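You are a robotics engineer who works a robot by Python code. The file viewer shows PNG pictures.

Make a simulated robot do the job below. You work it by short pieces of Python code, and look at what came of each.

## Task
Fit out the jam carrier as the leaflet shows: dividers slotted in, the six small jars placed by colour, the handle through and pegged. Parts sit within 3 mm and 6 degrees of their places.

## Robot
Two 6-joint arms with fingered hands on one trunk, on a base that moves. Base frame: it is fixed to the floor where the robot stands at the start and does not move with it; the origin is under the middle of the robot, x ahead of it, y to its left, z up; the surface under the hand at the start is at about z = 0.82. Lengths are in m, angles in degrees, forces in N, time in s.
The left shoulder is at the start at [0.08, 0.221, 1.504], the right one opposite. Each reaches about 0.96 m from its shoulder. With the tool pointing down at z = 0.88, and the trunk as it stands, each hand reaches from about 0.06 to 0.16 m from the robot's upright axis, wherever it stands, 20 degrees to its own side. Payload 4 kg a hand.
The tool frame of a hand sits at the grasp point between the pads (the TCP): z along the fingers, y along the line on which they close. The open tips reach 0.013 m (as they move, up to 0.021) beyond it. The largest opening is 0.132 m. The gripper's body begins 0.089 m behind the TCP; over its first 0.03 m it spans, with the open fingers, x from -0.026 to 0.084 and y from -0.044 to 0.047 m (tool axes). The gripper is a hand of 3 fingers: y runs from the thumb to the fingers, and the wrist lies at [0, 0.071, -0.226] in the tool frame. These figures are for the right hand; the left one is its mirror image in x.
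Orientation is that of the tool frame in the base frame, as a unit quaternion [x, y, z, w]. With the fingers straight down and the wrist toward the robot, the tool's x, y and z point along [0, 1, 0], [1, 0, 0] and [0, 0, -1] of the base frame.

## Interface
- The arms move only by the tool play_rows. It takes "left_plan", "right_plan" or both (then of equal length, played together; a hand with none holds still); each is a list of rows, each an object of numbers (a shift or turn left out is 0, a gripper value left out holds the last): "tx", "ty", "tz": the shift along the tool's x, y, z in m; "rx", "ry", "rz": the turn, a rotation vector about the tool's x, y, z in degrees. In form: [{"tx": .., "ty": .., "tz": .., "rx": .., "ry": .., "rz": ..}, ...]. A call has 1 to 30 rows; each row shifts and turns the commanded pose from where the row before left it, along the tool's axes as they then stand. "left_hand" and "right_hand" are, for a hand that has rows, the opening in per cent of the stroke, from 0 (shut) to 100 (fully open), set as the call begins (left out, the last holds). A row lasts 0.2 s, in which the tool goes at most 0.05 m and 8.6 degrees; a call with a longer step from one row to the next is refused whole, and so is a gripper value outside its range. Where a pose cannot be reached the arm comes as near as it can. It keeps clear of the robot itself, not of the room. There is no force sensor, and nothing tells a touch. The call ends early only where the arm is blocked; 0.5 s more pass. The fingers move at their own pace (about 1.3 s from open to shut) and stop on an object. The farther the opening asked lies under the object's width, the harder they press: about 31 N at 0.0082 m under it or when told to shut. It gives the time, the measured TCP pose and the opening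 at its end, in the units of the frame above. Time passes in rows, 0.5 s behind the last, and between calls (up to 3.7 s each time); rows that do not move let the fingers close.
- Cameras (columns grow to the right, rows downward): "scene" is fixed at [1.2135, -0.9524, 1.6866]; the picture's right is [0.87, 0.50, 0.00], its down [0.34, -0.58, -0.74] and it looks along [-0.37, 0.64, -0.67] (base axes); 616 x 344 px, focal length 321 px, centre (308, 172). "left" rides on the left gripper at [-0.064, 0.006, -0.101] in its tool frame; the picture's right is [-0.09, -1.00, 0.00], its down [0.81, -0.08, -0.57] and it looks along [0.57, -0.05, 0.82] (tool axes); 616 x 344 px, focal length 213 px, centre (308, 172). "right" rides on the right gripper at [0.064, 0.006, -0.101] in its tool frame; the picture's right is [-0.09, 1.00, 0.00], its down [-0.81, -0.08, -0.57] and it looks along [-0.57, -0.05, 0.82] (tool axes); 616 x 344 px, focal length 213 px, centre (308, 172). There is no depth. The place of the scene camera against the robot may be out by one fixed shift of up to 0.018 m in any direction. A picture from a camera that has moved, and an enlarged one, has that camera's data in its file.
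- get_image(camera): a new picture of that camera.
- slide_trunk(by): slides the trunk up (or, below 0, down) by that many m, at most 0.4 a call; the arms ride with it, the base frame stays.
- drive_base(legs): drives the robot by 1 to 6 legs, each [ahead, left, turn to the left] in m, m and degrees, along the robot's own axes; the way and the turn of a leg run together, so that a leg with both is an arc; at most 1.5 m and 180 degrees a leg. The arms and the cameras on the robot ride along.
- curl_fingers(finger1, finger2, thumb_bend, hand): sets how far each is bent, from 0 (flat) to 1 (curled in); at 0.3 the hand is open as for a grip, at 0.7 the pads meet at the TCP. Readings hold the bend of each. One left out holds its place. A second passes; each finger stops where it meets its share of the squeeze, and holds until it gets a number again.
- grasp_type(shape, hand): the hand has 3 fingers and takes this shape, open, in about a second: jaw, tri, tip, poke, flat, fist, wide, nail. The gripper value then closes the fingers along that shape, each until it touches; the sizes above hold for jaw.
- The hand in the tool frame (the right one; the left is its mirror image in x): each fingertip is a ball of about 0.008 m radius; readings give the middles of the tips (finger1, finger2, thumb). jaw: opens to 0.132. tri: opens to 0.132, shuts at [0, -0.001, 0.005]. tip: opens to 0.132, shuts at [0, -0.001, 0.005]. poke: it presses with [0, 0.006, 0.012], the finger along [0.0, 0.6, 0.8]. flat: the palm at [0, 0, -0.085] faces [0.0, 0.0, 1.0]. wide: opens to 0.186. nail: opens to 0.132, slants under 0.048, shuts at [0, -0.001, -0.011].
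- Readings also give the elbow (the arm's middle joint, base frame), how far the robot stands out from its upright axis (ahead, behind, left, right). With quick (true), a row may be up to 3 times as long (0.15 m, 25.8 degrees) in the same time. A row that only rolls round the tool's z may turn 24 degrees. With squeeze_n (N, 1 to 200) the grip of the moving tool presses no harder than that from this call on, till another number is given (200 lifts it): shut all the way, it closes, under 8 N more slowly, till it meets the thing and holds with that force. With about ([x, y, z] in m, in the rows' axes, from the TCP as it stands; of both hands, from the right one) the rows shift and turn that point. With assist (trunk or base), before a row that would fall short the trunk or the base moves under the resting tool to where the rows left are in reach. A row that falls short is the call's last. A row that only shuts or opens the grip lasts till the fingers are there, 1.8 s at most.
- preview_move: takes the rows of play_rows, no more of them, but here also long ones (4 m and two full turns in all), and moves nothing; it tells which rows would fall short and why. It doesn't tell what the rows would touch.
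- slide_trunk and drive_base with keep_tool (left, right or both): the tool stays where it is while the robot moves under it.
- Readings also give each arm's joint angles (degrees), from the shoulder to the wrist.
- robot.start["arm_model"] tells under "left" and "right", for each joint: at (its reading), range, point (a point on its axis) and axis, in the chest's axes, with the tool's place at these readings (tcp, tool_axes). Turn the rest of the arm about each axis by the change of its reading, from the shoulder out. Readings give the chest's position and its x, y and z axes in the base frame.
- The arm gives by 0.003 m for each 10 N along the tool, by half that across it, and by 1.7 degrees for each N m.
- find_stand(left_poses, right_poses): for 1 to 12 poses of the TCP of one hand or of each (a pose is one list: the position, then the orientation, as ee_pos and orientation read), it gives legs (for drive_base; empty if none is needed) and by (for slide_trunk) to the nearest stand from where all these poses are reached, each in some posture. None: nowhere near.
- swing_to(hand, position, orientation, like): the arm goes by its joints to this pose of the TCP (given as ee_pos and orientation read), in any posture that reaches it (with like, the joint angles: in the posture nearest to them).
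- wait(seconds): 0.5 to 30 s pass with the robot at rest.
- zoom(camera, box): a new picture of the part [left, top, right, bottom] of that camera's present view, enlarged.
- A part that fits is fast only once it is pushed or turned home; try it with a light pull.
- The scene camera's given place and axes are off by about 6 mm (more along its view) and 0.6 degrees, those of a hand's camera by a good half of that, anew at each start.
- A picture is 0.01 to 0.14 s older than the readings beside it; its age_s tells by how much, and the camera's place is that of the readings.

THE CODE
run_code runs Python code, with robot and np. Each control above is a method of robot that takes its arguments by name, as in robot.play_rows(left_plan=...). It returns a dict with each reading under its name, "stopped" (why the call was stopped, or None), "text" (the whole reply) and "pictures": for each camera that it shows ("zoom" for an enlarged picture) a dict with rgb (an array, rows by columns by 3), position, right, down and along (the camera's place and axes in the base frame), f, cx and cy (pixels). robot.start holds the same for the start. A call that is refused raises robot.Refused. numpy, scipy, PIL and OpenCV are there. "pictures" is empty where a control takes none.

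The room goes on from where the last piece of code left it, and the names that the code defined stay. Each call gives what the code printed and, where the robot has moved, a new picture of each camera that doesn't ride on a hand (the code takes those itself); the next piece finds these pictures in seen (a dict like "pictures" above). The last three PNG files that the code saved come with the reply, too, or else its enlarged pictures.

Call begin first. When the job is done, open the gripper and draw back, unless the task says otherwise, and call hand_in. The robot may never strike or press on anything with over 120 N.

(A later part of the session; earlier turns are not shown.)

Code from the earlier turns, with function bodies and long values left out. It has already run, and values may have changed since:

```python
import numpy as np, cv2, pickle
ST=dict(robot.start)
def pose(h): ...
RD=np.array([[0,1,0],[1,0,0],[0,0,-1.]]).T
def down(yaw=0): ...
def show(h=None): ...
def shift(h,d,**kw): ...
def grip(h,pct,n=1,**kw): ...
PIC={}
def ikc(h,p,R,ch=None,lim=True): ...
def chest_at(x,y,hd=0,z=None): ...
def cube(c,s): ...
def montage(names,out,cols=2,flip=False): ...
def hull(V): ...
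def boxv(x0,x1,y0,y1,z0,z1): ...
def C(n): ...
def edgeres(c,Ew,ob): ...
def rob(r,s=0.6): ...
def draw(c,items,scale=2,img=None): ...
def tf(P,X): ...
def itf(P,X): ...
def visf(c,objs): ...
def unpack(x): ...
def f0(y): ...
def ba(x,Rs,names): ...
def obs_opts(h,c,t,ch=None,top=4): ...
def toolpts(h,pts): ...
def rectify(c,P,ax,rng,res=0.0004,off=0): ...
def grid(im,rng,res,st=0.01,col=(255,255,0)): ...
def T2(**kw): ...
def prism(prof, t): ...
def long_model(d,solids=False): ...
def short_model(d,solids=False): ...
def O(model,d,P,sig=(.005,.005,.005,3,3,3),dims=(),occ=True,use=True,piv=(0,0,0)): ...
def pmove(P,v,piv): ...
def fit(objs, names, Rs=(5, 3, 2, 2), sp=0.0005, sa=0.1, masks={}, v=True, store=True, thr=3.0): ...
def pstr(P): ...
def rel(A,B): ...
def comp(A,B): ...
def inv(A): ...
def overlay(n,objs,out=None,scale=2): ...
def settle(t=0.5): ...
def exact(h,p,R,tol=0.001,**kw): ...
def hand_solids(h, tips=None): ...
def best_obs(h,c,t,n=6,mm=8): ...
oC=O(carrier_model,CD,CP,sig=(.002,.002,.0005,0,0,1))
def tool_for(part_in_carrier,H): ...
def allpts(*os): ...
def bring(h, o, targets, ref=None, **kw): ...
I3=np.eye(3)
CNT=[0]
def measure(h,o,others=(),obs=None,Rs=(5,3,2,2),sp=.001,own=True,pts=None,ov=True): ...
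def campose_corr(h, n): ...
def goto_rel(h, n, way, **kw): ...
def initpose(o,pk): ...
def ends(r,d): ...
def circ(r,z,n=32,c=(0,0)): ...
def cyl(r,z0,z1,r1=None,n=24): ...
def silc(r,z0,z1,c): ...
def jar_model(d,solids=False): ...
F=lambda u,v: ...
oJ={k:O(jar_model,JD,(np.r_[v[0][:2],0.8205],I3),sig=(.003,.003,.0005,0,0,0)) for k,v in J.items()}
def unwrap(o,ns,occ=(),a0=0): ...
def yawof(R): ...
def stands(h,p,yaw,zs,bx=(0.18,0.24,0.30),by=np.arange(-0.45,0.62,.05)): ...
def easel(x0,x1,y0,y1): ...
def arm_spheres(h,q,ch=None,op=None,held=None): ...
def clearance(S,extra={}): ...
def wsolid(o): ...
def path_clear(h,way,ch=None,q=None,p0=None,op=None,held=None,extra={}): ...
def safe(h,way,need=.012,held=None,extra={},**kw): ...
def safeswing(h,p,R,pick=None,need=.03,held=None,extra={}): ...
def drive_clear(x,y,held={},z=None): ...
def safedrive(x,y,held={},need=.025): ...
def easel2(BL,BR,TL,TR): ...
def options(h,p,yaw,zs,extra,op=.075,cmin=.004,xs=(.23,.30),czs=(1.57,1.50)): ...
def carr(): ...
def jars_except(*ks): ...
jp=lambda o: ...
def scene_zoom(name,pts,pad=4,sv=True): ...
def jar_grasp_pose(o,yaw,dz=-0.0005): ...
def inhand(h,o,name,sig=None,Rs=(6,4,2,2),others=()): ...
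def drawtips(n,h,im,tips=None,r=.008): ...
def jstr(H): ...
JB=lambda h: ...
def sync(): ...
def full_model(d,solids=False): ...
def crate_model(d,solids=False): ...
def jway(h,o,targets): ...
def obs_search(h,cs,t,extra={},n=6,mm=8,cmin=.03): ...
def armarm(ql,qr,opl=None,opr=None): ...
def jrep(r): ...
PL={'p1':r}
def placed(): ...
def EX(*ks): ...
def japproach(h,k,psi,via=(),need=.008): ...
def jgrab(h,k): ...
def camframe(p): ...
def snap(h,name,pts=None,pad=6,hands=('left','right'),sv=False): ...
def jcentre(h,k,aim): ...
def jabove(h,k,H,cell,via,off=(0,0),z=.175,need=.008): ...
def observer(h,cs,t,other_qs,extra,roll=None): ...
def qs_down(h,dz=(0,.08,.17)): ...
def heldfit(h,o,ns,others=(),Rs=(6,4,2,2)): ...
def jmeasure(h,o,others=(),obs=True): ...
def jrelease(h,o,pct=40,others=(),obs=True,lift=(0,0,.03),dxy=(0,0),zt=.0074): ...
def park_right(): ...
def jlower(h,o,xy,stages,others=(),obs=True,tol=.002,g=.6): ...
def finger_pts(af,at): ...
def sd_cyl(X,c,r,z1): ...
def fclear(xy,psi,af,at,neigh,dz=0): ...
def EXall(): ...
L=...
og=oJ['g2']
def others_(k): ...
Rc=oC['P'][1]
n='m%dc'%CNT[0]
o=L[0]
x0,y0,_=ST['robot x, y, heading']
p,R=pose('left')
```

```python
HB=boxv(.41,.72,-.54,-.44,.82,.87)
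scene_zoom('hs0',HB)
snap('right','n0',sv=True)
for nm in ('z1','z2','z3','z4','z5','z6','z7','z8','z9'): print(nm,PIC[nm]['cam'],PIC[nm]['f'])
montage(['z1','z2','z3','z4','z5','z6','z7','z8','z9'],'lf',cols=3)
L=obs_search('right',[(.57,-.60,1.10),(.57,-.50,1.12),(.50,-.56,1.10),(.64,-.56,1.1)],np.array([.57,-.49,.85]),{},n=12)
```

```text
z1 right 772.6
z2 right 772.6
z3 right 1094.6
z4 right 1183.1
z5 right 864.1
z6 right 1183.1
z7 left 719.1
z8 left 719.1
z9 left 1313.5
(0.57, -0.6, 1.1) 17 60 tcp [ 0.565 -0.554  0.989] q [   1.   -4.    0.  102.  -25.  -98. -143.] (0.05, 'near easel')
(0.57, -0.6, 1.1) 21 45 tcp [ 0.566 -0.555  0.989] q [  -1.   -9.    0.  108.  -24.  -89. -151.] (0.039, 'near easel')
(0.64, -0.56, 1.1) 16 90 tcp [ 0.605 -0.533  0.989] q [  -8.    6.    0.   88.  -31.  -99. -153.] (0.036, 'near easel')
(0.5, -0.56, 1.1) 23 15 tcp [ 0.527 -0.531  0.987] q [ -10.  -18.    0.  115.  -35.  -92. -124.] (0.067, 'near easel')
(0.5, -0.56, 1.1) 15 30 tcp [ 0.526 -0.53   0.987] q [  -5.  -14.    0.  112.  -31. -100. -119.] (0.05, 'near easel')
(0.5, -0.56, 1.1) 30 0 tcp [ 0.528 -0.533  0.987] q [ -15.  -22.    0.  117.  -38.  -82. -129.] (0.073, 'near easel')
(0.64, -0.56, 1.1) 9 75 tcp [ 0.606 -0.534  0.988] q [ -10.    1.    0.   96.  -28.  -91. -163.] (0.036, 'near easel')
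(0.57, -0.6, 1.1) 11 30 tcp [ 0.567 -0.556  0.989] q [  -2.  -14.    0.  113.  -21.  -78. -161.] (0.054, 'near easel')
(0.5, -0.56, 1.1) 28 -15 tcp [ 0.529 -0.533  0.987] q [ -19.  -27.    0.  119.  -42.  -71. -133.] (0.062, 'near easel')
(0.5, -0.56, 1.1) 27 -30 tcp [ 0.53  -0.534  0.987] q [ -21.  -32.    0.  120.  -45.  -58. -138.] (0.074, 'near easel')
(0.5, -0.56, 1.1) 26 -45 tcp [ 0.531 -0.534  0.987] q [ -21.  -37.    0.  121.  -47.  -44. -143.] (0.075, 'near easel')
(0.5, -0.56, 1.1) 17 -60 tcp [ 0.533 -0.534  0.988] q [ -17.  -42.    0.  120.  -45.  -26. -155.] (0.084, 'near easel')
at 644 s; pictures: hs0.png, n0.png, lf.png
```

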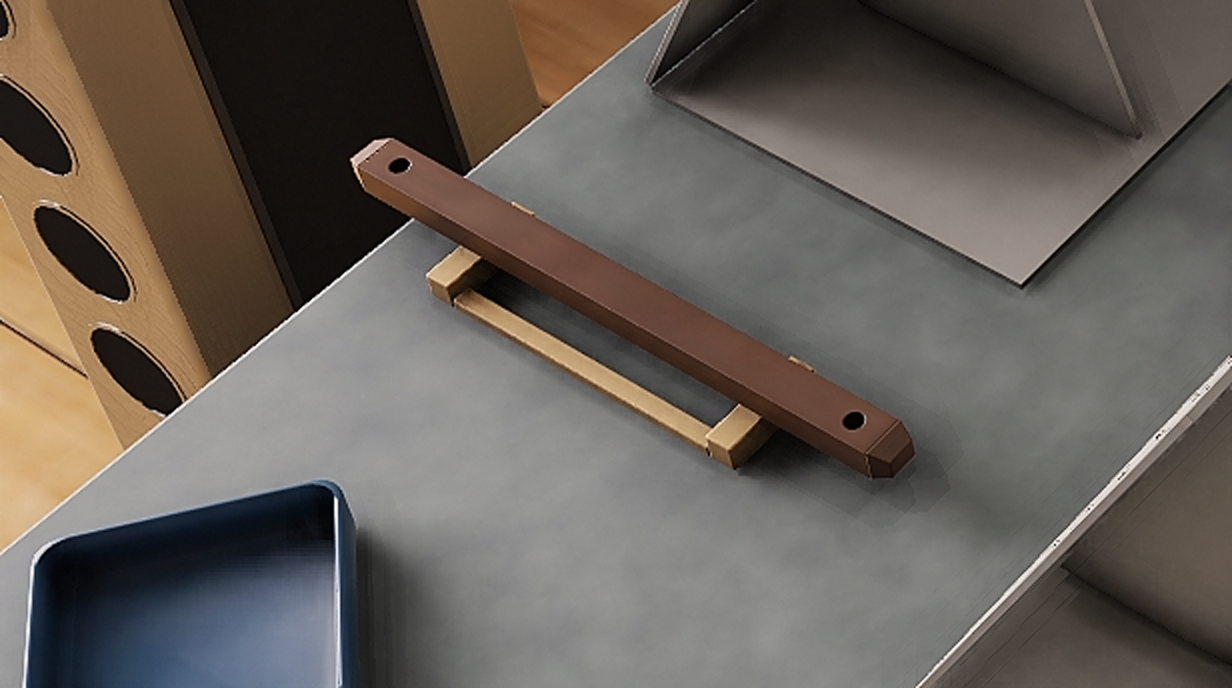

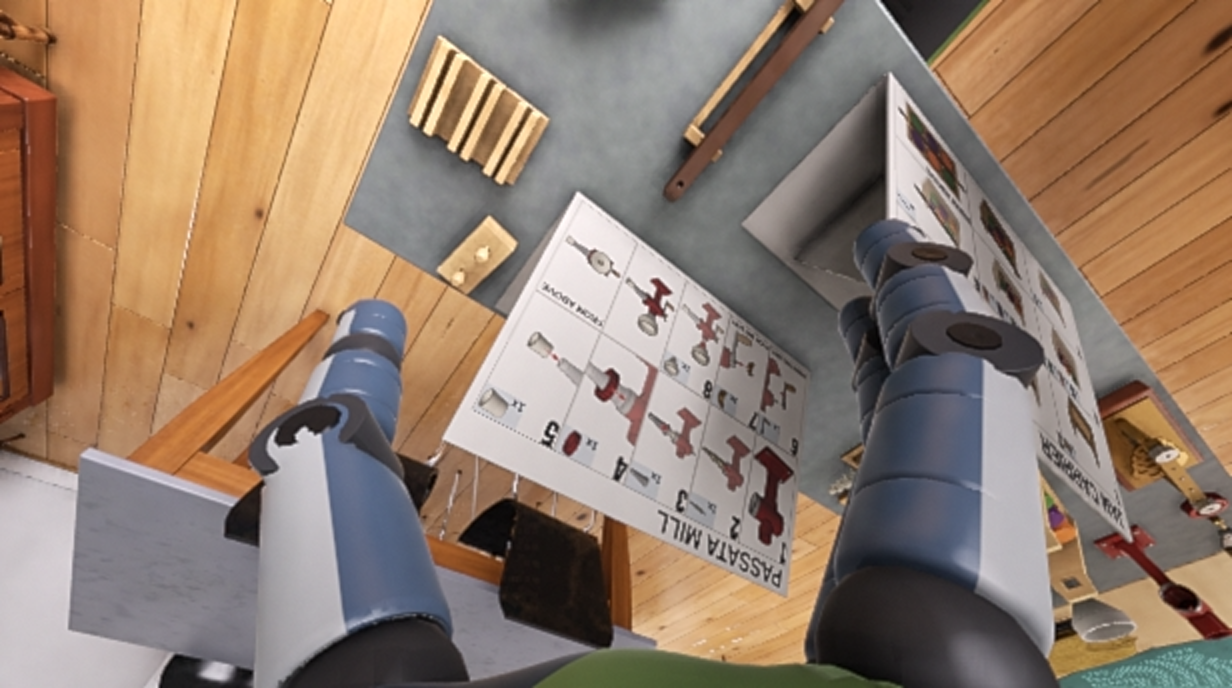

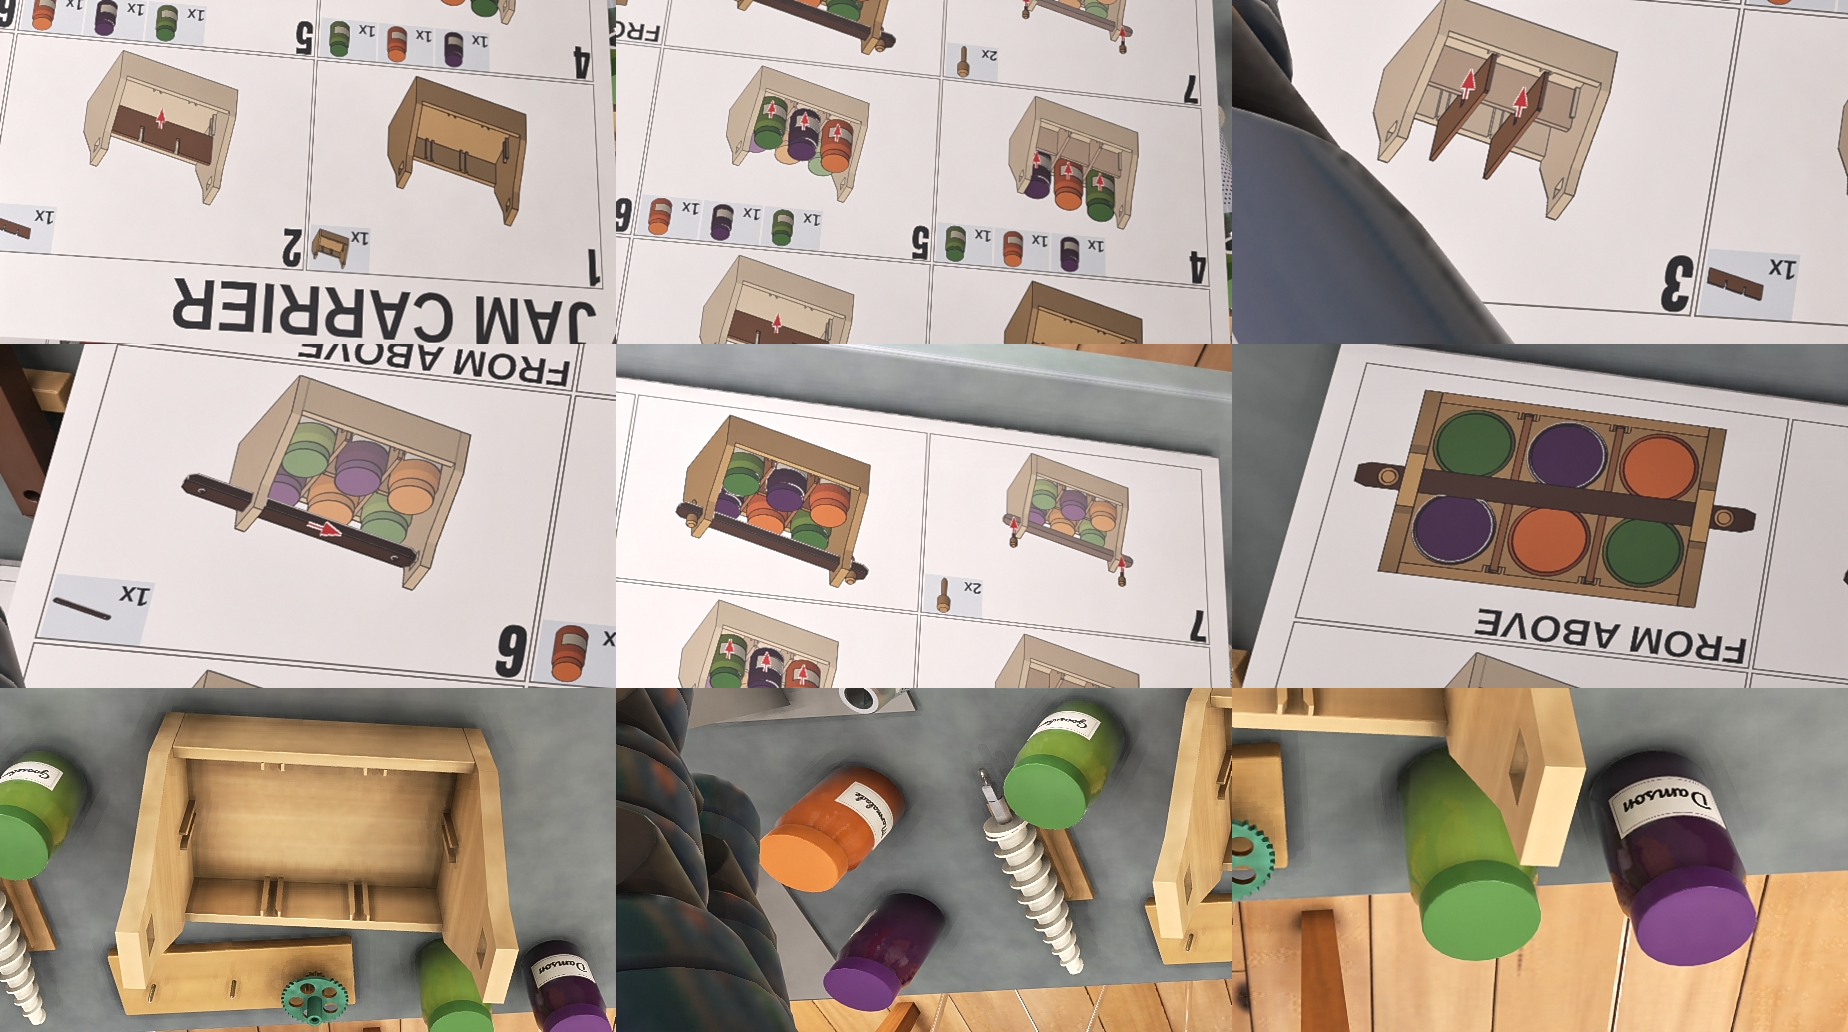

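```python
for i,j in enumerate((2,0,3)):
    o=L[j]
    safe('right',[(o[2],o[3])],need=.025,step=.03); settle()
    snap('right','hd%d'%i,HB,pad=2,sv=True)
```

```text
clear (0.036, 'near easel') margin 10
right at [ 0.6058 -0.5338  0.9898] err mm [ 0.8 -1.   1. ] deg [-0.  0. -0.] open 0.1318 q [  -8.    5.    0.   89.  -32. -100. -153.] t 646.4
clear (0.034, 'near easel') margin 15
right at [ 0.5635 -0.5547  0.9906] err mm [-1.8 -0.3  1.2] deg [ 0.   0.1 -0. ] open 0.1318 q [   1.   -5.    0.  103.  -25.  -98. -143.] t 648.0
clear (0.034, 'near easel') margin 19
right at [ 0.5269 -0.5325  0.9865] err mm [ 0.2 -1.1 -0.3] deg [ 0.  -0.2 -0.2] open 0.1318 q [ -10.  -18.    0.  116.  -35.  -92. -124.] t 649.6
at 650 s; pictures: scene, hd0.png, hd1.png, hd2.png
```

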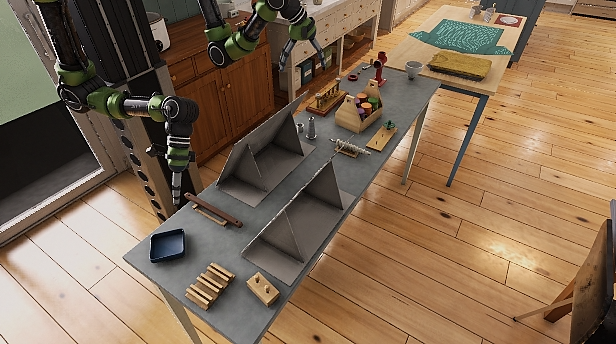

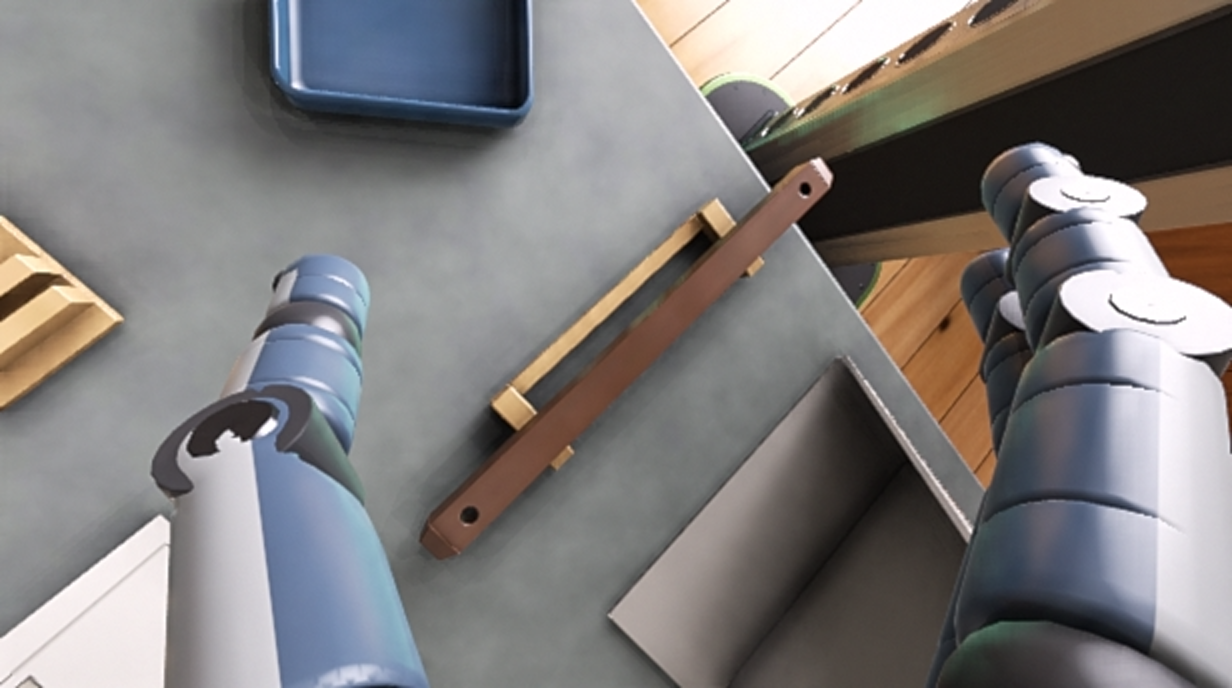

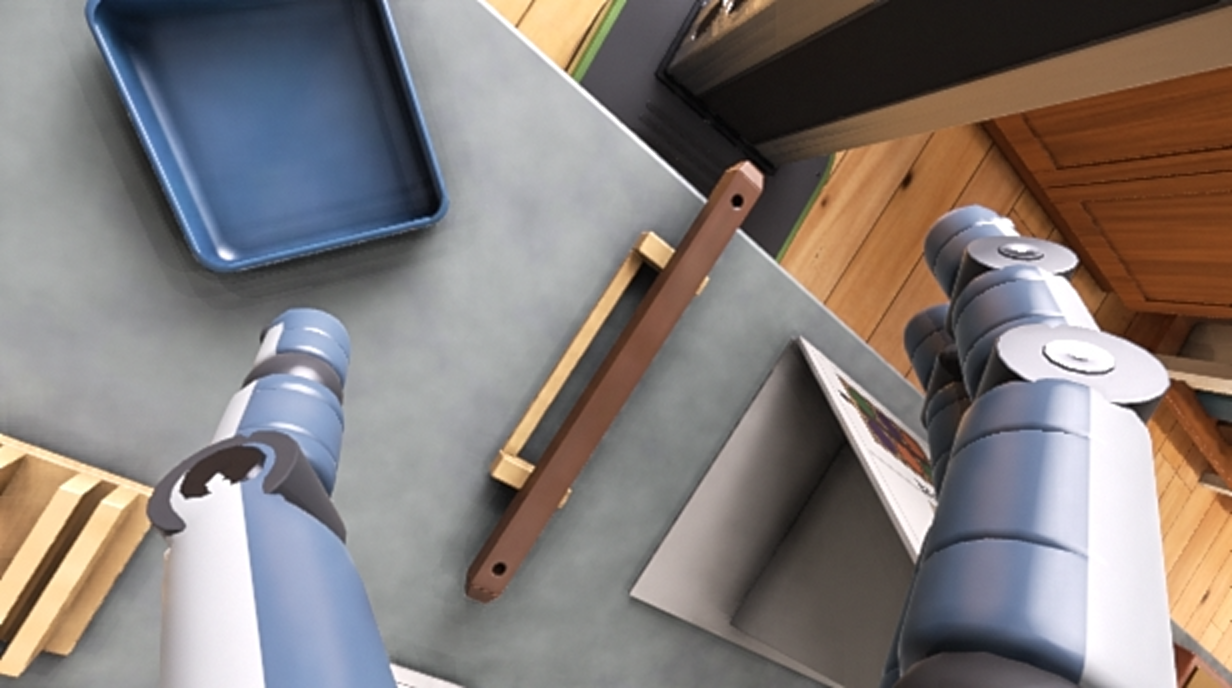

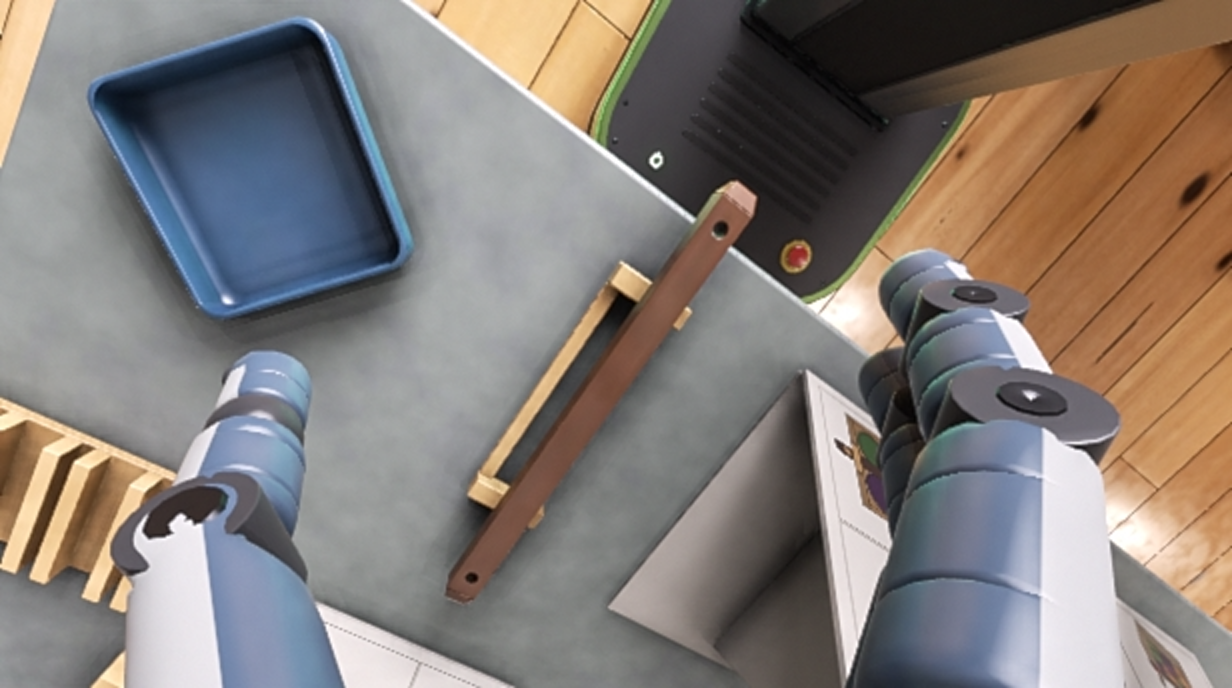

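```python
A=T2(hd0=(469,514),hd1=(499,568),hd2=(471,577)); B=T2(hd0=(805,189),hd1=(737,201),hd2=(720,228))
print(A,B)
A=A[0] if isinstance(A,tuple) else A; B=B[0] if isinstance(B,tuple) else B
print(np.linalg.norm(A-B))
def handle_model(d,solids=False):
    l,w,t,tl,tw,tt,yh,rh=[d[k] for k in 'l w t tl tw tt yh rh'.split()]
    ring=lambda y,a,b:[np.array([sx*a,y,sz*b]) for sx,sz in((1,1),(1,-1),(-1,-1),(-1,1))]
    Rs=[ring(-l,w-tw,t-tt),ring(-l+tl,w,t),ring(l-tl,w,t),ring(l,w-tw,t-tt)]
    if solids: return [hull(np.concatenate(Rs))]
    E=[(r[i],r[(i+1)%4]) for r in Rs for i in range(4)]+[(Rs[j][i],Rs[j+1][i]) for j in range(3) for i in range(4)]
    return np.concatenate([np.array(E),circ(rh,t,8,(0,yh)),circ(rh,t,8,(0,-yh))])
HD=dict(l=.1345,w=.009,t=.007,tl=.008,tw=.003,tt=.003,yh=.1133,rh=.0035)
u=(A-B); u[2]=0; u/=np.linalg.norm(u)
oH=O(handle_model,HD,((A+B)/2-[0,0,.007],np.array([np.cross(u,[0,0,1]),u,[0,0,1]]).T),sig=(.003,.003,.003,.3,.3,2))
snap('right','hd3',cube(B,[.025,.02,.01]),pad=2); snap('right','hd4',cube(A,[.025,.02,.01]),pad=2)
fit([oH],['hd0','hd1','hd2','hd3','hd4'],sp=.001,sa=.12,Rs=(6,4,2,2))
oH['dims']=tuple(HD); fit([oH],['hd0','hd1','hd2','hd3','hd4'],sp=.001,sa=.12,Rs=(5,4,3,2,2),warm=True)
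overlay('hd3',[oH],'oa'); overlay('hd4',[oH],'ob'); overlay('hd0',[oH],'oc');
```

```text
(array([ 0.6894, -0.4904,  0.8442]), [[0.1, -0.1], [0.1, 0.6], [-0.1, -0.5]]) (array([ 0.4638, -0.4786,  0.8441]), [[-0.3, -0.1], [0.5, 0.5], [-0.2, -0.5]])
0.22594096476537084
fit [('hd0', 131, 0.23), ('hd1', 118, 0.17), ('hd2', 115, 0.18), ('hd3', 87, 0.33), ('hd4', 87, 0.42)] {}
   handle_model [ 577.1 -483.7  836.3] mm  ypr [-92.88  -0.12  -0.19] sd [0.65 0.67 0.64 0.16 0.18 0.09]
fit [('hd0', 133, 0.14), ('hd1', 118, 0.13), ('hd2', 117, 0.14), ('hd3', 88, 0.13), ('hd4', 85, 0.21)] {'l': 134.43, 'w': 8.85, 't': 6.89, 'tl': 8.2, 'tw': 2.7, 'tt': 3.25, 'yh': 113.34, 'rh': 3.68}
   handle_model [ 577.1 -483.9  837. ] mm  ypr [-92.84  -0.33  -0.28] sd [0.9  0.68 1.93 0.16 0.25 0.09]
at 650 s; pictures: oa.png, ob.png, oc.png
```

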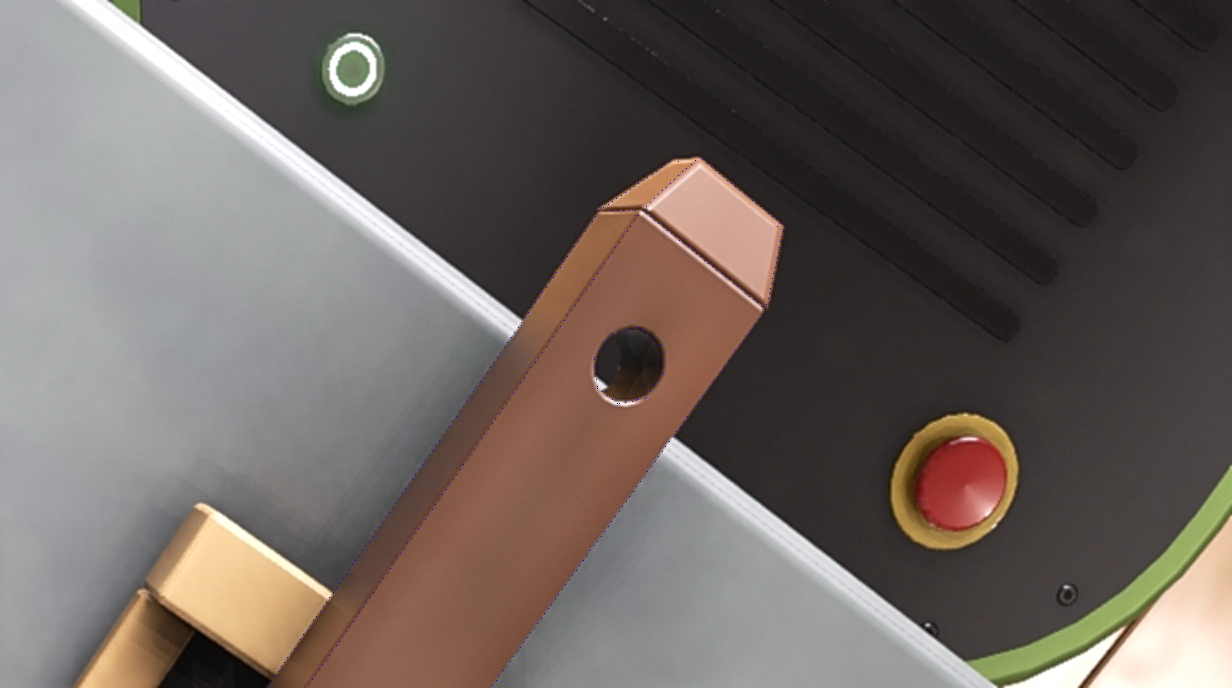

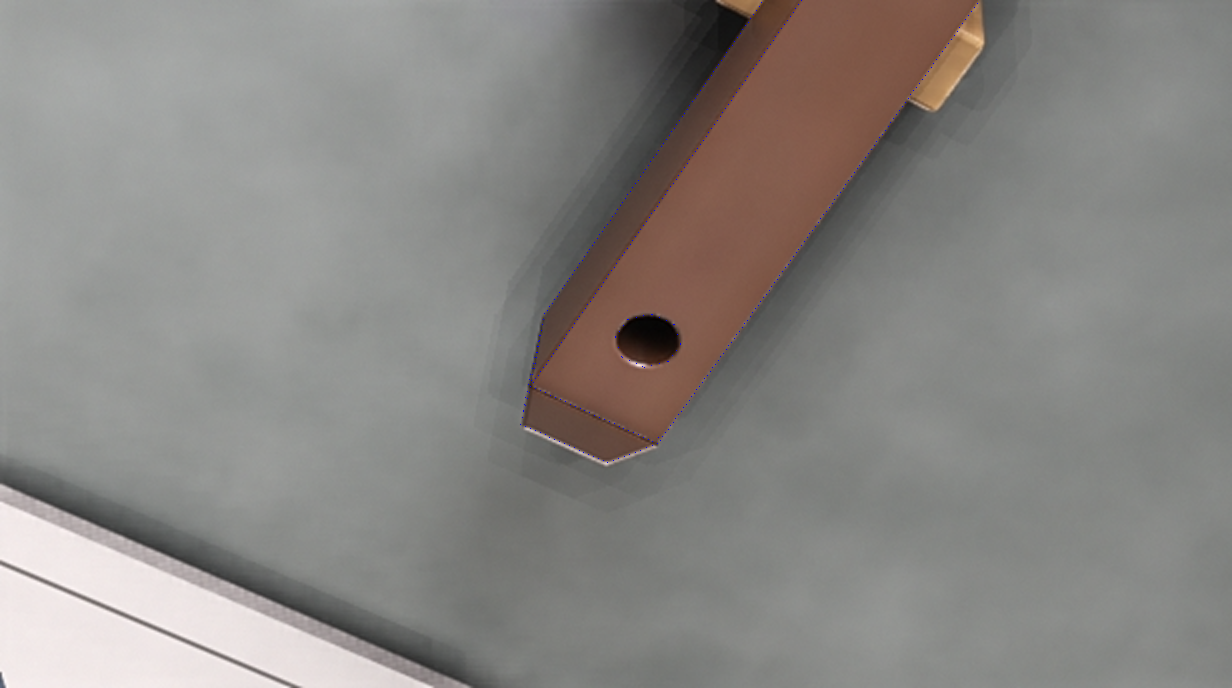

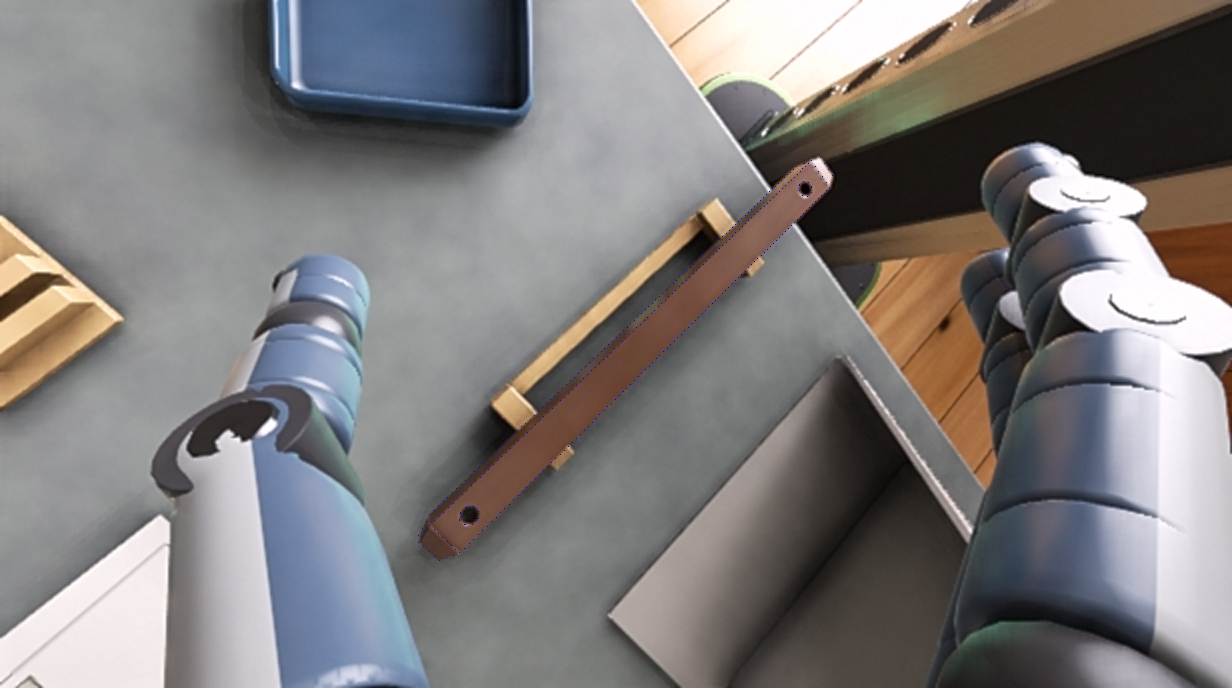

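```python
HD.update(w=.009,t=.007,tl=.008,tw=.003,tt=.003,l=.1344,yh=.1133,rh=.0037); oH['d'].update(HD); oH['dims']=()
PB=boxv(.83,.93,-.67,-.60,.82,.88)
scene_zoom('ps0',PB)
Lp=obs_search('right',[(.78,-.74,1.02),(.88,-.78,1.02),(.74,-.66,1.03),(.86,-.70,1.08),(.82,-.80,.98),(.90,-.82,.98),(.72,-.72,1.0)],np.array([.88,-.63,.85]),{},n=30,cmin=.025)
```

```text
(0.72, -0.72, 1.0) 45 0 tcp [ 0.798 -0.676  0.92 ] q [  18.   11.    0.   72.  -21.  -43. -127.] (0.035, 'far easel')
(0.72, -0.72, 1.0) 42 -15 tcp [ 0.799 -0.678  0.92 ] q [  17.    7.    0.   74.  -27.  -31. -130.] (0.035, 'far easel')
(0.72, -0.72, 1.0) 40 -30 tcp [ 0.799 -0.679  0.921] q [  17.    3.    0.   75.  -35.  -17. -132.] (0.044, 'far easel')
(0.72, -0.72, 1.0) 50 15 tcp [ 0.797 -0.675  0.92 ] q [  20.   16.    0.   67.  -16.  -53. -122.] (0.033, 'far easel')
(0.74, -0.66, 1.03) 61 -45 tcp [ 0.811 -0.649  0.934] q [   3.    8.    0.   71.  -65.  -38. -111.] (0.028, 'far easel')
(0.72, -0.72, 1.0) 54 30 tcp [ 0.797 -0.674  0.921] q [  23.   21.    0.   60.  -10.  -61. -117.] (0.029, 'far easel')
(0.74, -0.66, 1.03) 66 -60 tcp [ 0.812 -0.65   0.935] q [   4.    4.    0.   71.  -81.  -27. -106.] (0.035, 'far easel')
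(0.78, -0.74, 1.02) 31 15 tcp [ 0.829 -0.684  0.926] q [  18.   27.    0.   53.  -14.  -51. -141.] (0.033, 'far easel')
(0.78, -0.74, 1.02) 37 30 tcp [ 0.829 -0.683  0.927] q [  19.   35.    0.   39.  -14.  -57. -131.] (0.026, 'far easel')
(0.78, -0.74, 1.02) 20 0 tcp [ 0.83  -0.685  0.926] q [  18.   20.    0.   61.  -12.  -42. -152.] (0.041, 'far easel')
(0.72, -0.72, 1.0) 33 60 tcp [ 0.797 -0.671  0.922] q [  28.   35.    0.   35.    2.  -70. -106.] (0.029, 'far easel')
(0.72, -0.72, 1.0) 67 -45 tcp [ 0.801 -0.679  0.921] q [ 18.   1.   0.  73. -88.  -3. -90.] (0.047, 'table')
(0.74, -0.66, 1.03) 53 -75 tcp [ 0.813 -0.65   0.936] q [   6.    1.    0.   70. -111.  -17.  -87.] (0.031, 'far easel')
(0.72, -0.72, 1.0) 12 -60 tcp [ 0.802 -0.68   0.922] q [  20.   -0.    0.   69.  -28.   15. -160.] (0.039, 'table')
(0.78, -0.74, 1.02) 60 -60 tcp [ 0.835 -0.686  0.928] q [  25.    8.    0.   65.  -90.   28. -112.] (0.052, 'table')
(0.72, -0.72, 1.0) 11 -75 tcp [ 0.803 -0.68   0.923] q [  24.    1.    0.   62.  -39.   32. -161.] (0.034, 'table')
(0.78, -0.74, 1.02) 38 -75 tcp [ 0.836 -0.686  0.929] q [  29.    9.    0.   58.  -79.   43. -134.] (0.047, 'table')
(0.78, -0.74, 1.02) 43 -45 tcp [ 0.834 -0.687  0.927] q [  22.    8.    0.   68. -121.   19.  -70.] (0.055, 'far easel')
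(0.78, -0.74, 1.02) 22 -90 tcp [ 0.837 -0.685  0.93 ] q [  33.   14.    0.   48.  -77.   59. -150.] (0.042, 'far easel')
(0.82, -0.8, 0.98) 35 -30 tcp [ 0.854 -0.712  0.906] q [ 33.  27.   0.  37. -98.  43. -91.] (0.039, 'table')
(0.82, -0.8, 0.98) 20 -45 tcp [ 0.855 -0.712  0.907] q [  35.   32.    0.   22.  -82.   55. -120.] (0.03, 'table')
(0.88, -0.78, 1.02) 27 -30 tcp [ 0.883 -0.704  0.927] q [  29.   36.    0.   29. -110.   51.  -99.] (0.069, 'table')
(0.82, -0.8, 0.98) 37 -15 tcp [ 0.853 -0.712  0.906] q [  30.   28.    0.   39. -117.   37.  -63.] (0.051, 'table')
(0.88, -0.78, 1.02) 32 -15 tcp [ 0.881 -0.705  0.927] q [  26.   35.    0.   34. -126.   44.  -74.] (0.079, 'table')
(0.72, -0.72, 1.0) 39 -105 tcp [ 0.804 -0.679  0.925] q [ 32.  10.   0.  41. 125. -65.   3.] (0.036, 'table')
(0.78, -0.74, 1.02) 28 -105 tcp [ 0.838 -0.684  0.931] q [ 37.  23.   0.  30. 100. -75.  12.] (0.032, 'far easel')
(0.78, -0.74, 1.02) 46 -90 tcp [ 0.837 -0.685  0.93 ] q [ 33.  14.   0.  48. 103. -59.  30.] (0.042, 'far easel')
(0.72, -0.72, 1.0) 31 -90 tcp [ 0.803 -0.679  0.924] q [ 28.   4.   0.  53. 133. -49.  12.] (0.033, 'table')
(0.78, -0.74, 1.02) 56 -75 tcp [ 0.836 -0.686  0.929] q [ 29.   9.   0.  58. 101. -43.  46.] (0.047, 'table')
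(0.82, -0.8, 0.98) 27 0 tcp [ 0.851 -0.712  0.906] q [  28.   33.    0.   34. -137.   35.  -36.] (0.066, 'table')
at 650 s; pictures: ps0.png
```

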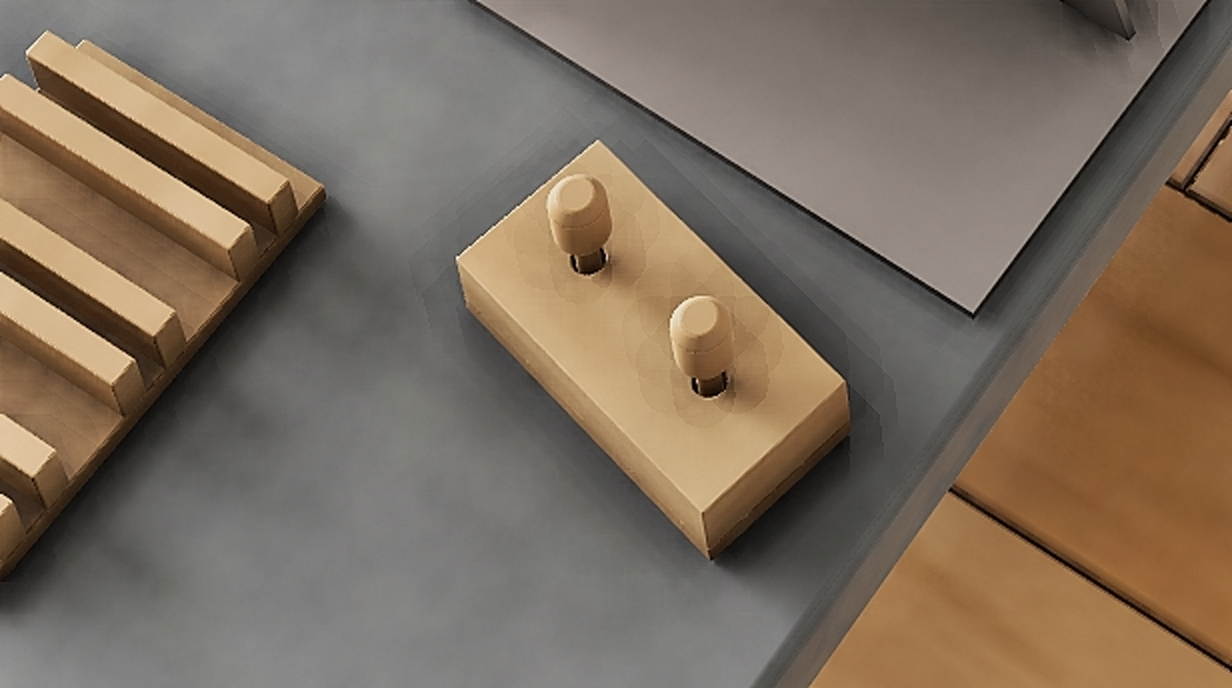

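```python
yawH=yawof(oH['P'][1])+180
gp=tf(oH['P'],np.array([0,-.1064,.0045])); print(gp,yawH)
HELD=[(-s,0,.0045,.012) for s in np.arange(-.02,.245,.02)]
for x_ in (.05,.10,.15,.2):
  for y_ in (-.36,-.29,-.22,-.15,-.08):
    ch=chest_at(x_,y_)
    for q in ikc('right',gp,down(yawH),ch):
        if q[5]<0 and q[6]<0:
            c,m,q1=path_clear('right',[(gp+[0,0,.001],down(yawH)),(gp+[0,0,.10],down(yawH))],ch,q,(gp,down(yawH)),.05)
            c2,m2,q2=path_clear('right',[(gp+[0,0,.20],down(yawH))],ch,q1,(gp+[0,0,.10],down(yawH)),.02,held=HELD)
            c3,m3,q3=path_clear('right',[(gp+[.12,-.02,.33],down(yawH+5)),(np.array([x_+.48,y_-.28,1.19]),down(130))],ch,q2,(gp+[0,0,.20],down(yawH)),.02,held=HELD)
            print(x_,y_,np.round(q),c,m,'|',c2,m2,'|',c3,m3)
```

```text
[ 0.4708 -0.4786  0.842 ] 87.16060026149802
0.05 -0.36 [-27.   5.   0.  67. -34. -94. -56.] (0.009, 'table') 6 | (0.065, 'near easel') -7 | (0.069, 'near easel') -10
0.05 -0.29 [-17.   1.   0.  72. -37. -89. -65.] (0.009, 'table') 12 | (0.065, 'near easel') -1 | (0.069, 'near easel') -5
0.05 -0.22 [ -5.  -1.   0.  75. -40. -83. -73.] (0.009, 'table') 19 | (0.065, 'near easel') 6 | (0.061, 'near easel') -1
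0.05 -0.15 [  6.  -1.   0.  75. -42. -75. -82.] (0.009, 'table') 26 | (0.065, 'near easel') 14 | (0.058, 'near easel') 5
0.05 -0.08 [ 17.   1.   0.  72. -42. -68. -90.] (0.009, 'table') 33 | (0.065, 'near easel') 20 | (0.053, 'near easel') 10
0.1 -0.36 [-30.  -2.   0.  76. -33. -97. -54.] (0.009, 'table') 4 | (0.065, 'near easel') -10 | (0.069, 'near easel') -13
0.1 -0.29 [-19.  -7.   0.  80. -37. -91. -63.] (0.009, 'table') 10 | (0.065, 'near easel') -3 | (0.069, 'near easel') -8
0.1 -0.22 [ -6.  -9.   0.  83. -40. -83. -73.] (0.009, 'table') 19 | (0.065, 'near easel') 6 | (0.068, 'near easel') -3
0.1 -0.15 [  7.  -9.   0.  82. -42. -75. -83.] (0.009, 'table') 27 | (0.065, 'near easel') 14 | (0.059, 'near easel') 3
0.1 -0.08 [ 20.  -6.   0.  80. -42. -67. -92.] (0.009, 'table') 35 | (0.065, 'near easel') 22 | (0.058, 'near easel') 8
0.15 -0.36 [ -35.   -8.    0.   82.  -31. -100.  -50.] (0.009, 'table') 1 | (0.065, 'near easel') -12 | (0.069, 'near easel') -16
0.15 -0.29 [-23. -13.   0.  87. -35. -93. -60.] (0.009, 'table') 9 | (0.065, 'near easel') -4 | (0.069, 'near easel') -11
0.15 -0.22 [ -8. -16.   0.  89. -39. -83. -71.] (0.009, 'table') 19 | (0.065, 'near easel') 6 | (0.067, 'near easel') -4
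0.15 -0.15 [  9. -16.   0.  89. -42. -73. -83.] (0.009, 'table') 29 | (0.065, 'near easel') 16 | (0.057, 'near easel') 2
0.15 -0.08 [ 24. -13.   0.  86. -42. -64. -95.] (0.009, 'table') 38 | (0.065, 'near easel') 24 | (0.055, 'near easel') 8
0.2 -0.36 [ -42.  -14.    0.   87.  -28. -102.  -44.] (0.009, 'table') -1 | (0.065, 'near easel') -15 | (0.069, 'near easel') -19
0.2 -0.29 [-28. -20.   0.  92. -34. -94. -55.] (0.009, 'table') 8 | (0.065, 'near easel') -6 | (0.067, 'near easel') -13
0.2 -0.22 [-10. -23.   0.  94. -39. -83. -68.] (0.009, 'table') 20 | (0.065, 'near easel') 7 | (0.064, 'near easel') -6
0.2 -0.15 [ 11. -23.   0.  94. -43. -70. -83.] (0.009, 'table') 33 | (0.065, 'near easel') 16 | (0.059, 'near easel') 1
0.2 -0.08 [ 29. -20.   0.  91. -42. -60. -98.] (0.009, 'table') 35 | (0.065, 'near easel') 19 | (0.056, 'near easel') 8
at 650 s; pictures: none, as the robot has not moved
```

```python
x0,y0,_=ST['robot x, y, heading']; p,R=pose('right')
safe('right',[(p+[0.03,-.02,.08],R),([x0+.48,y0-.28,1.19],down(125))],need=.02)
safedrive(.10,-.08)
safe('right',[(gp+[.12,-.02,.33],down(yawH+12)),(gp+[0,0,.20],down(yawH)),(gp+[0,0,.07],down(yawH))],need=.02,grip=32,step=.03); settle()
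oH['sig']=np.array([.004,.004,.002,.2,.2,1.])
snap('right','hg0',sv=False); snap('right','hg1',cube(gp,[.04,.03,.01]),pad=2)
fit([oH],['hg0','hg1'],sp=.0008,sa=.1,Rs=(12,8,4,2,2)); overlay('hg0',[oH],'oa'); overlay('hg1',[oH],'ob');
```

```text
clear (0.071, 'near easel') margin 10
right at [ 0.6814 -0.5722  1.19  ] err mm [ 1.6 -0.4  0. ] deg [0.1 0.3 0.2] open 0.1318 q [   1.    7.    0.  127.  -33. -105. -142.] t 652.3
drive clear [(0.083, 'near easel'), (0.069, 'near easel')]
base [0.1039, -0.076, 0.6] None t 654.9
clear (0.041, 'near easel') margin 10
right at [ 0.4726 -0.4791  0.9127] err mm [ 1.8 -0.5  0.7] deg [ 0.1 -0.2  0.2] open 0.0416 q [  21.  -10.    0.   96.  -39.  -75. -102.] t 658.5
fit [('hg0', 74, 0.21), ('hg1', 82, 0.22)] {}
   handle_model [ 576.4 -484.7  836. ] mm  ypr [-92.91  -0.28  -0.18] sd [0.88 0.84 0.9  0.16 0.18 0.11]
at 659 s; pictures: scene, oa.png, ob.png
```

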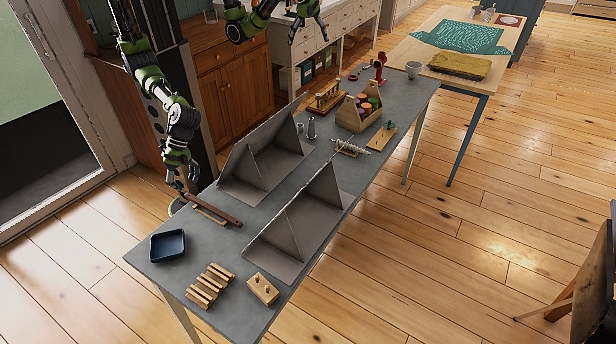

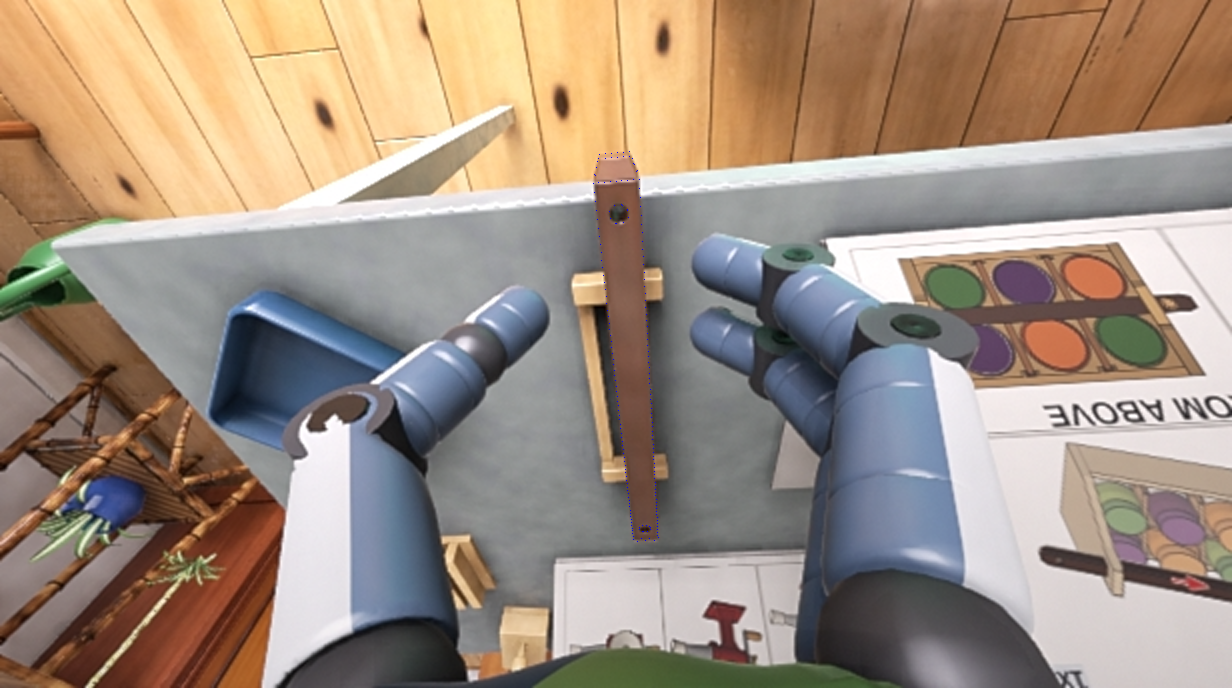

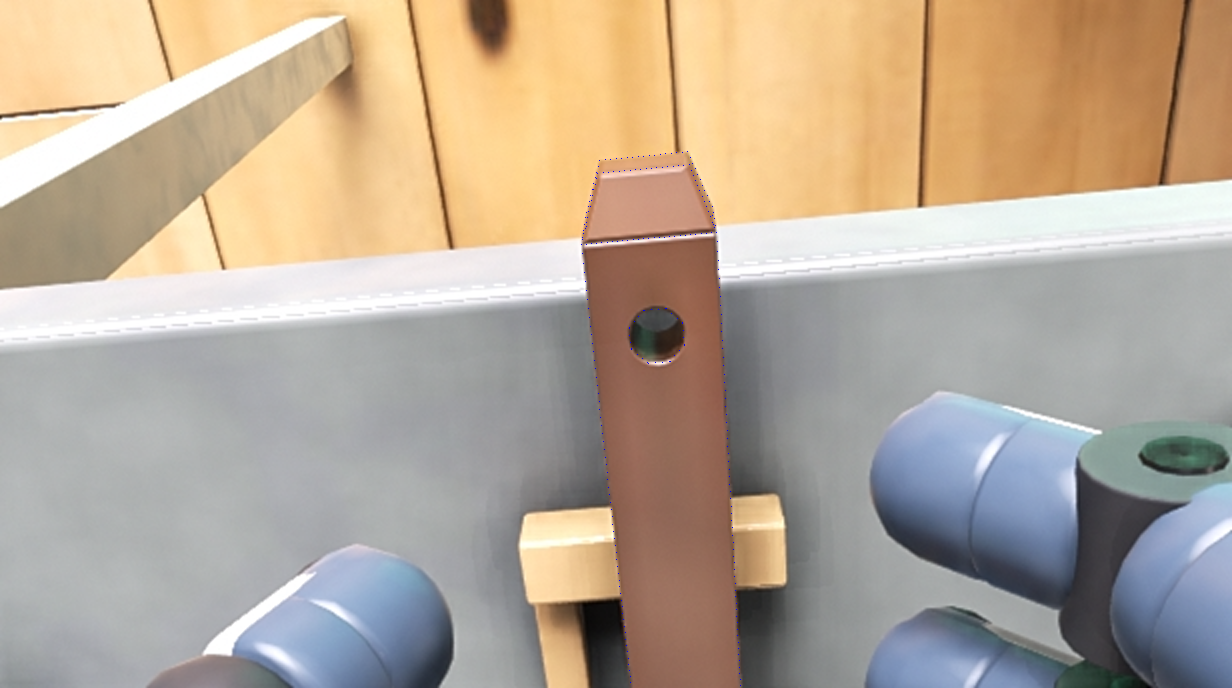

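```python
def hstr(H):
    # handle pose in the tool frame: where the grip point and the tip are
    g=tf(H,[0,-.1064,0]); t=tf(H,[0,HD['l'],0]); u=H[1][:,1]; 
    return 'grip pt %s tip %s yaw %.2f pitch(down+) %.2f roll %.2f'%((g*1e3).round(1),(t*1e3).round(1),np.degrees(np.arctan2(u[1],-u[0])),np.degrees(np.arcsin(u[2])),np.degrees(np.arcsin(H[1][1,2])))
yawH=yawof(oH['P'][1])+180; gp=tf(oH['P'],np.array([0,-.1064,.0045]))
goto_rel('right','hg0',[(gp+[0,0,.03],down(yawH)),(gp,down(yawH))],step=.01)
HZ=lambda: toolpts('right',boxv(-.03,.035,-.03,.03,-.005,.012))
snap('right','hg2'); snap('right','hg3',HZ(),pad=2)
fit([oH],['hg2','hg3'],sp=.0006,sa=.1,Rs=(8,4,2,2),v=False); H=rel(campose_corr('right','hg2'),oH['P']); print(hstr(H),ST['right_fingertips'])
overlay('hg2',[oH],'oa'); overlay('hg3',[oH],'ob');
```

```text
right at [ 0.472  -0.4779  0.8401] err mm [ 0.6  0.2 -2.1] deg [-0.   0.2 -0. ] open 0.0416 q [ 21.  -7.   0.  81. -42. -66. -93.] t 661.0
grip pt [-0.3 -0.   3.8] tip [-241.1    0.8    4.8] yaw 0.20 pitch(down+) 0.23 roll 0.17 [[0.0127, 0.0292, 0.0061], [-0.0123, 0.0296, 0.0048], [-0.0003, -0.0309, 0.0042]]
at 661 s; pictures: scene, oa.png, ob.png
```

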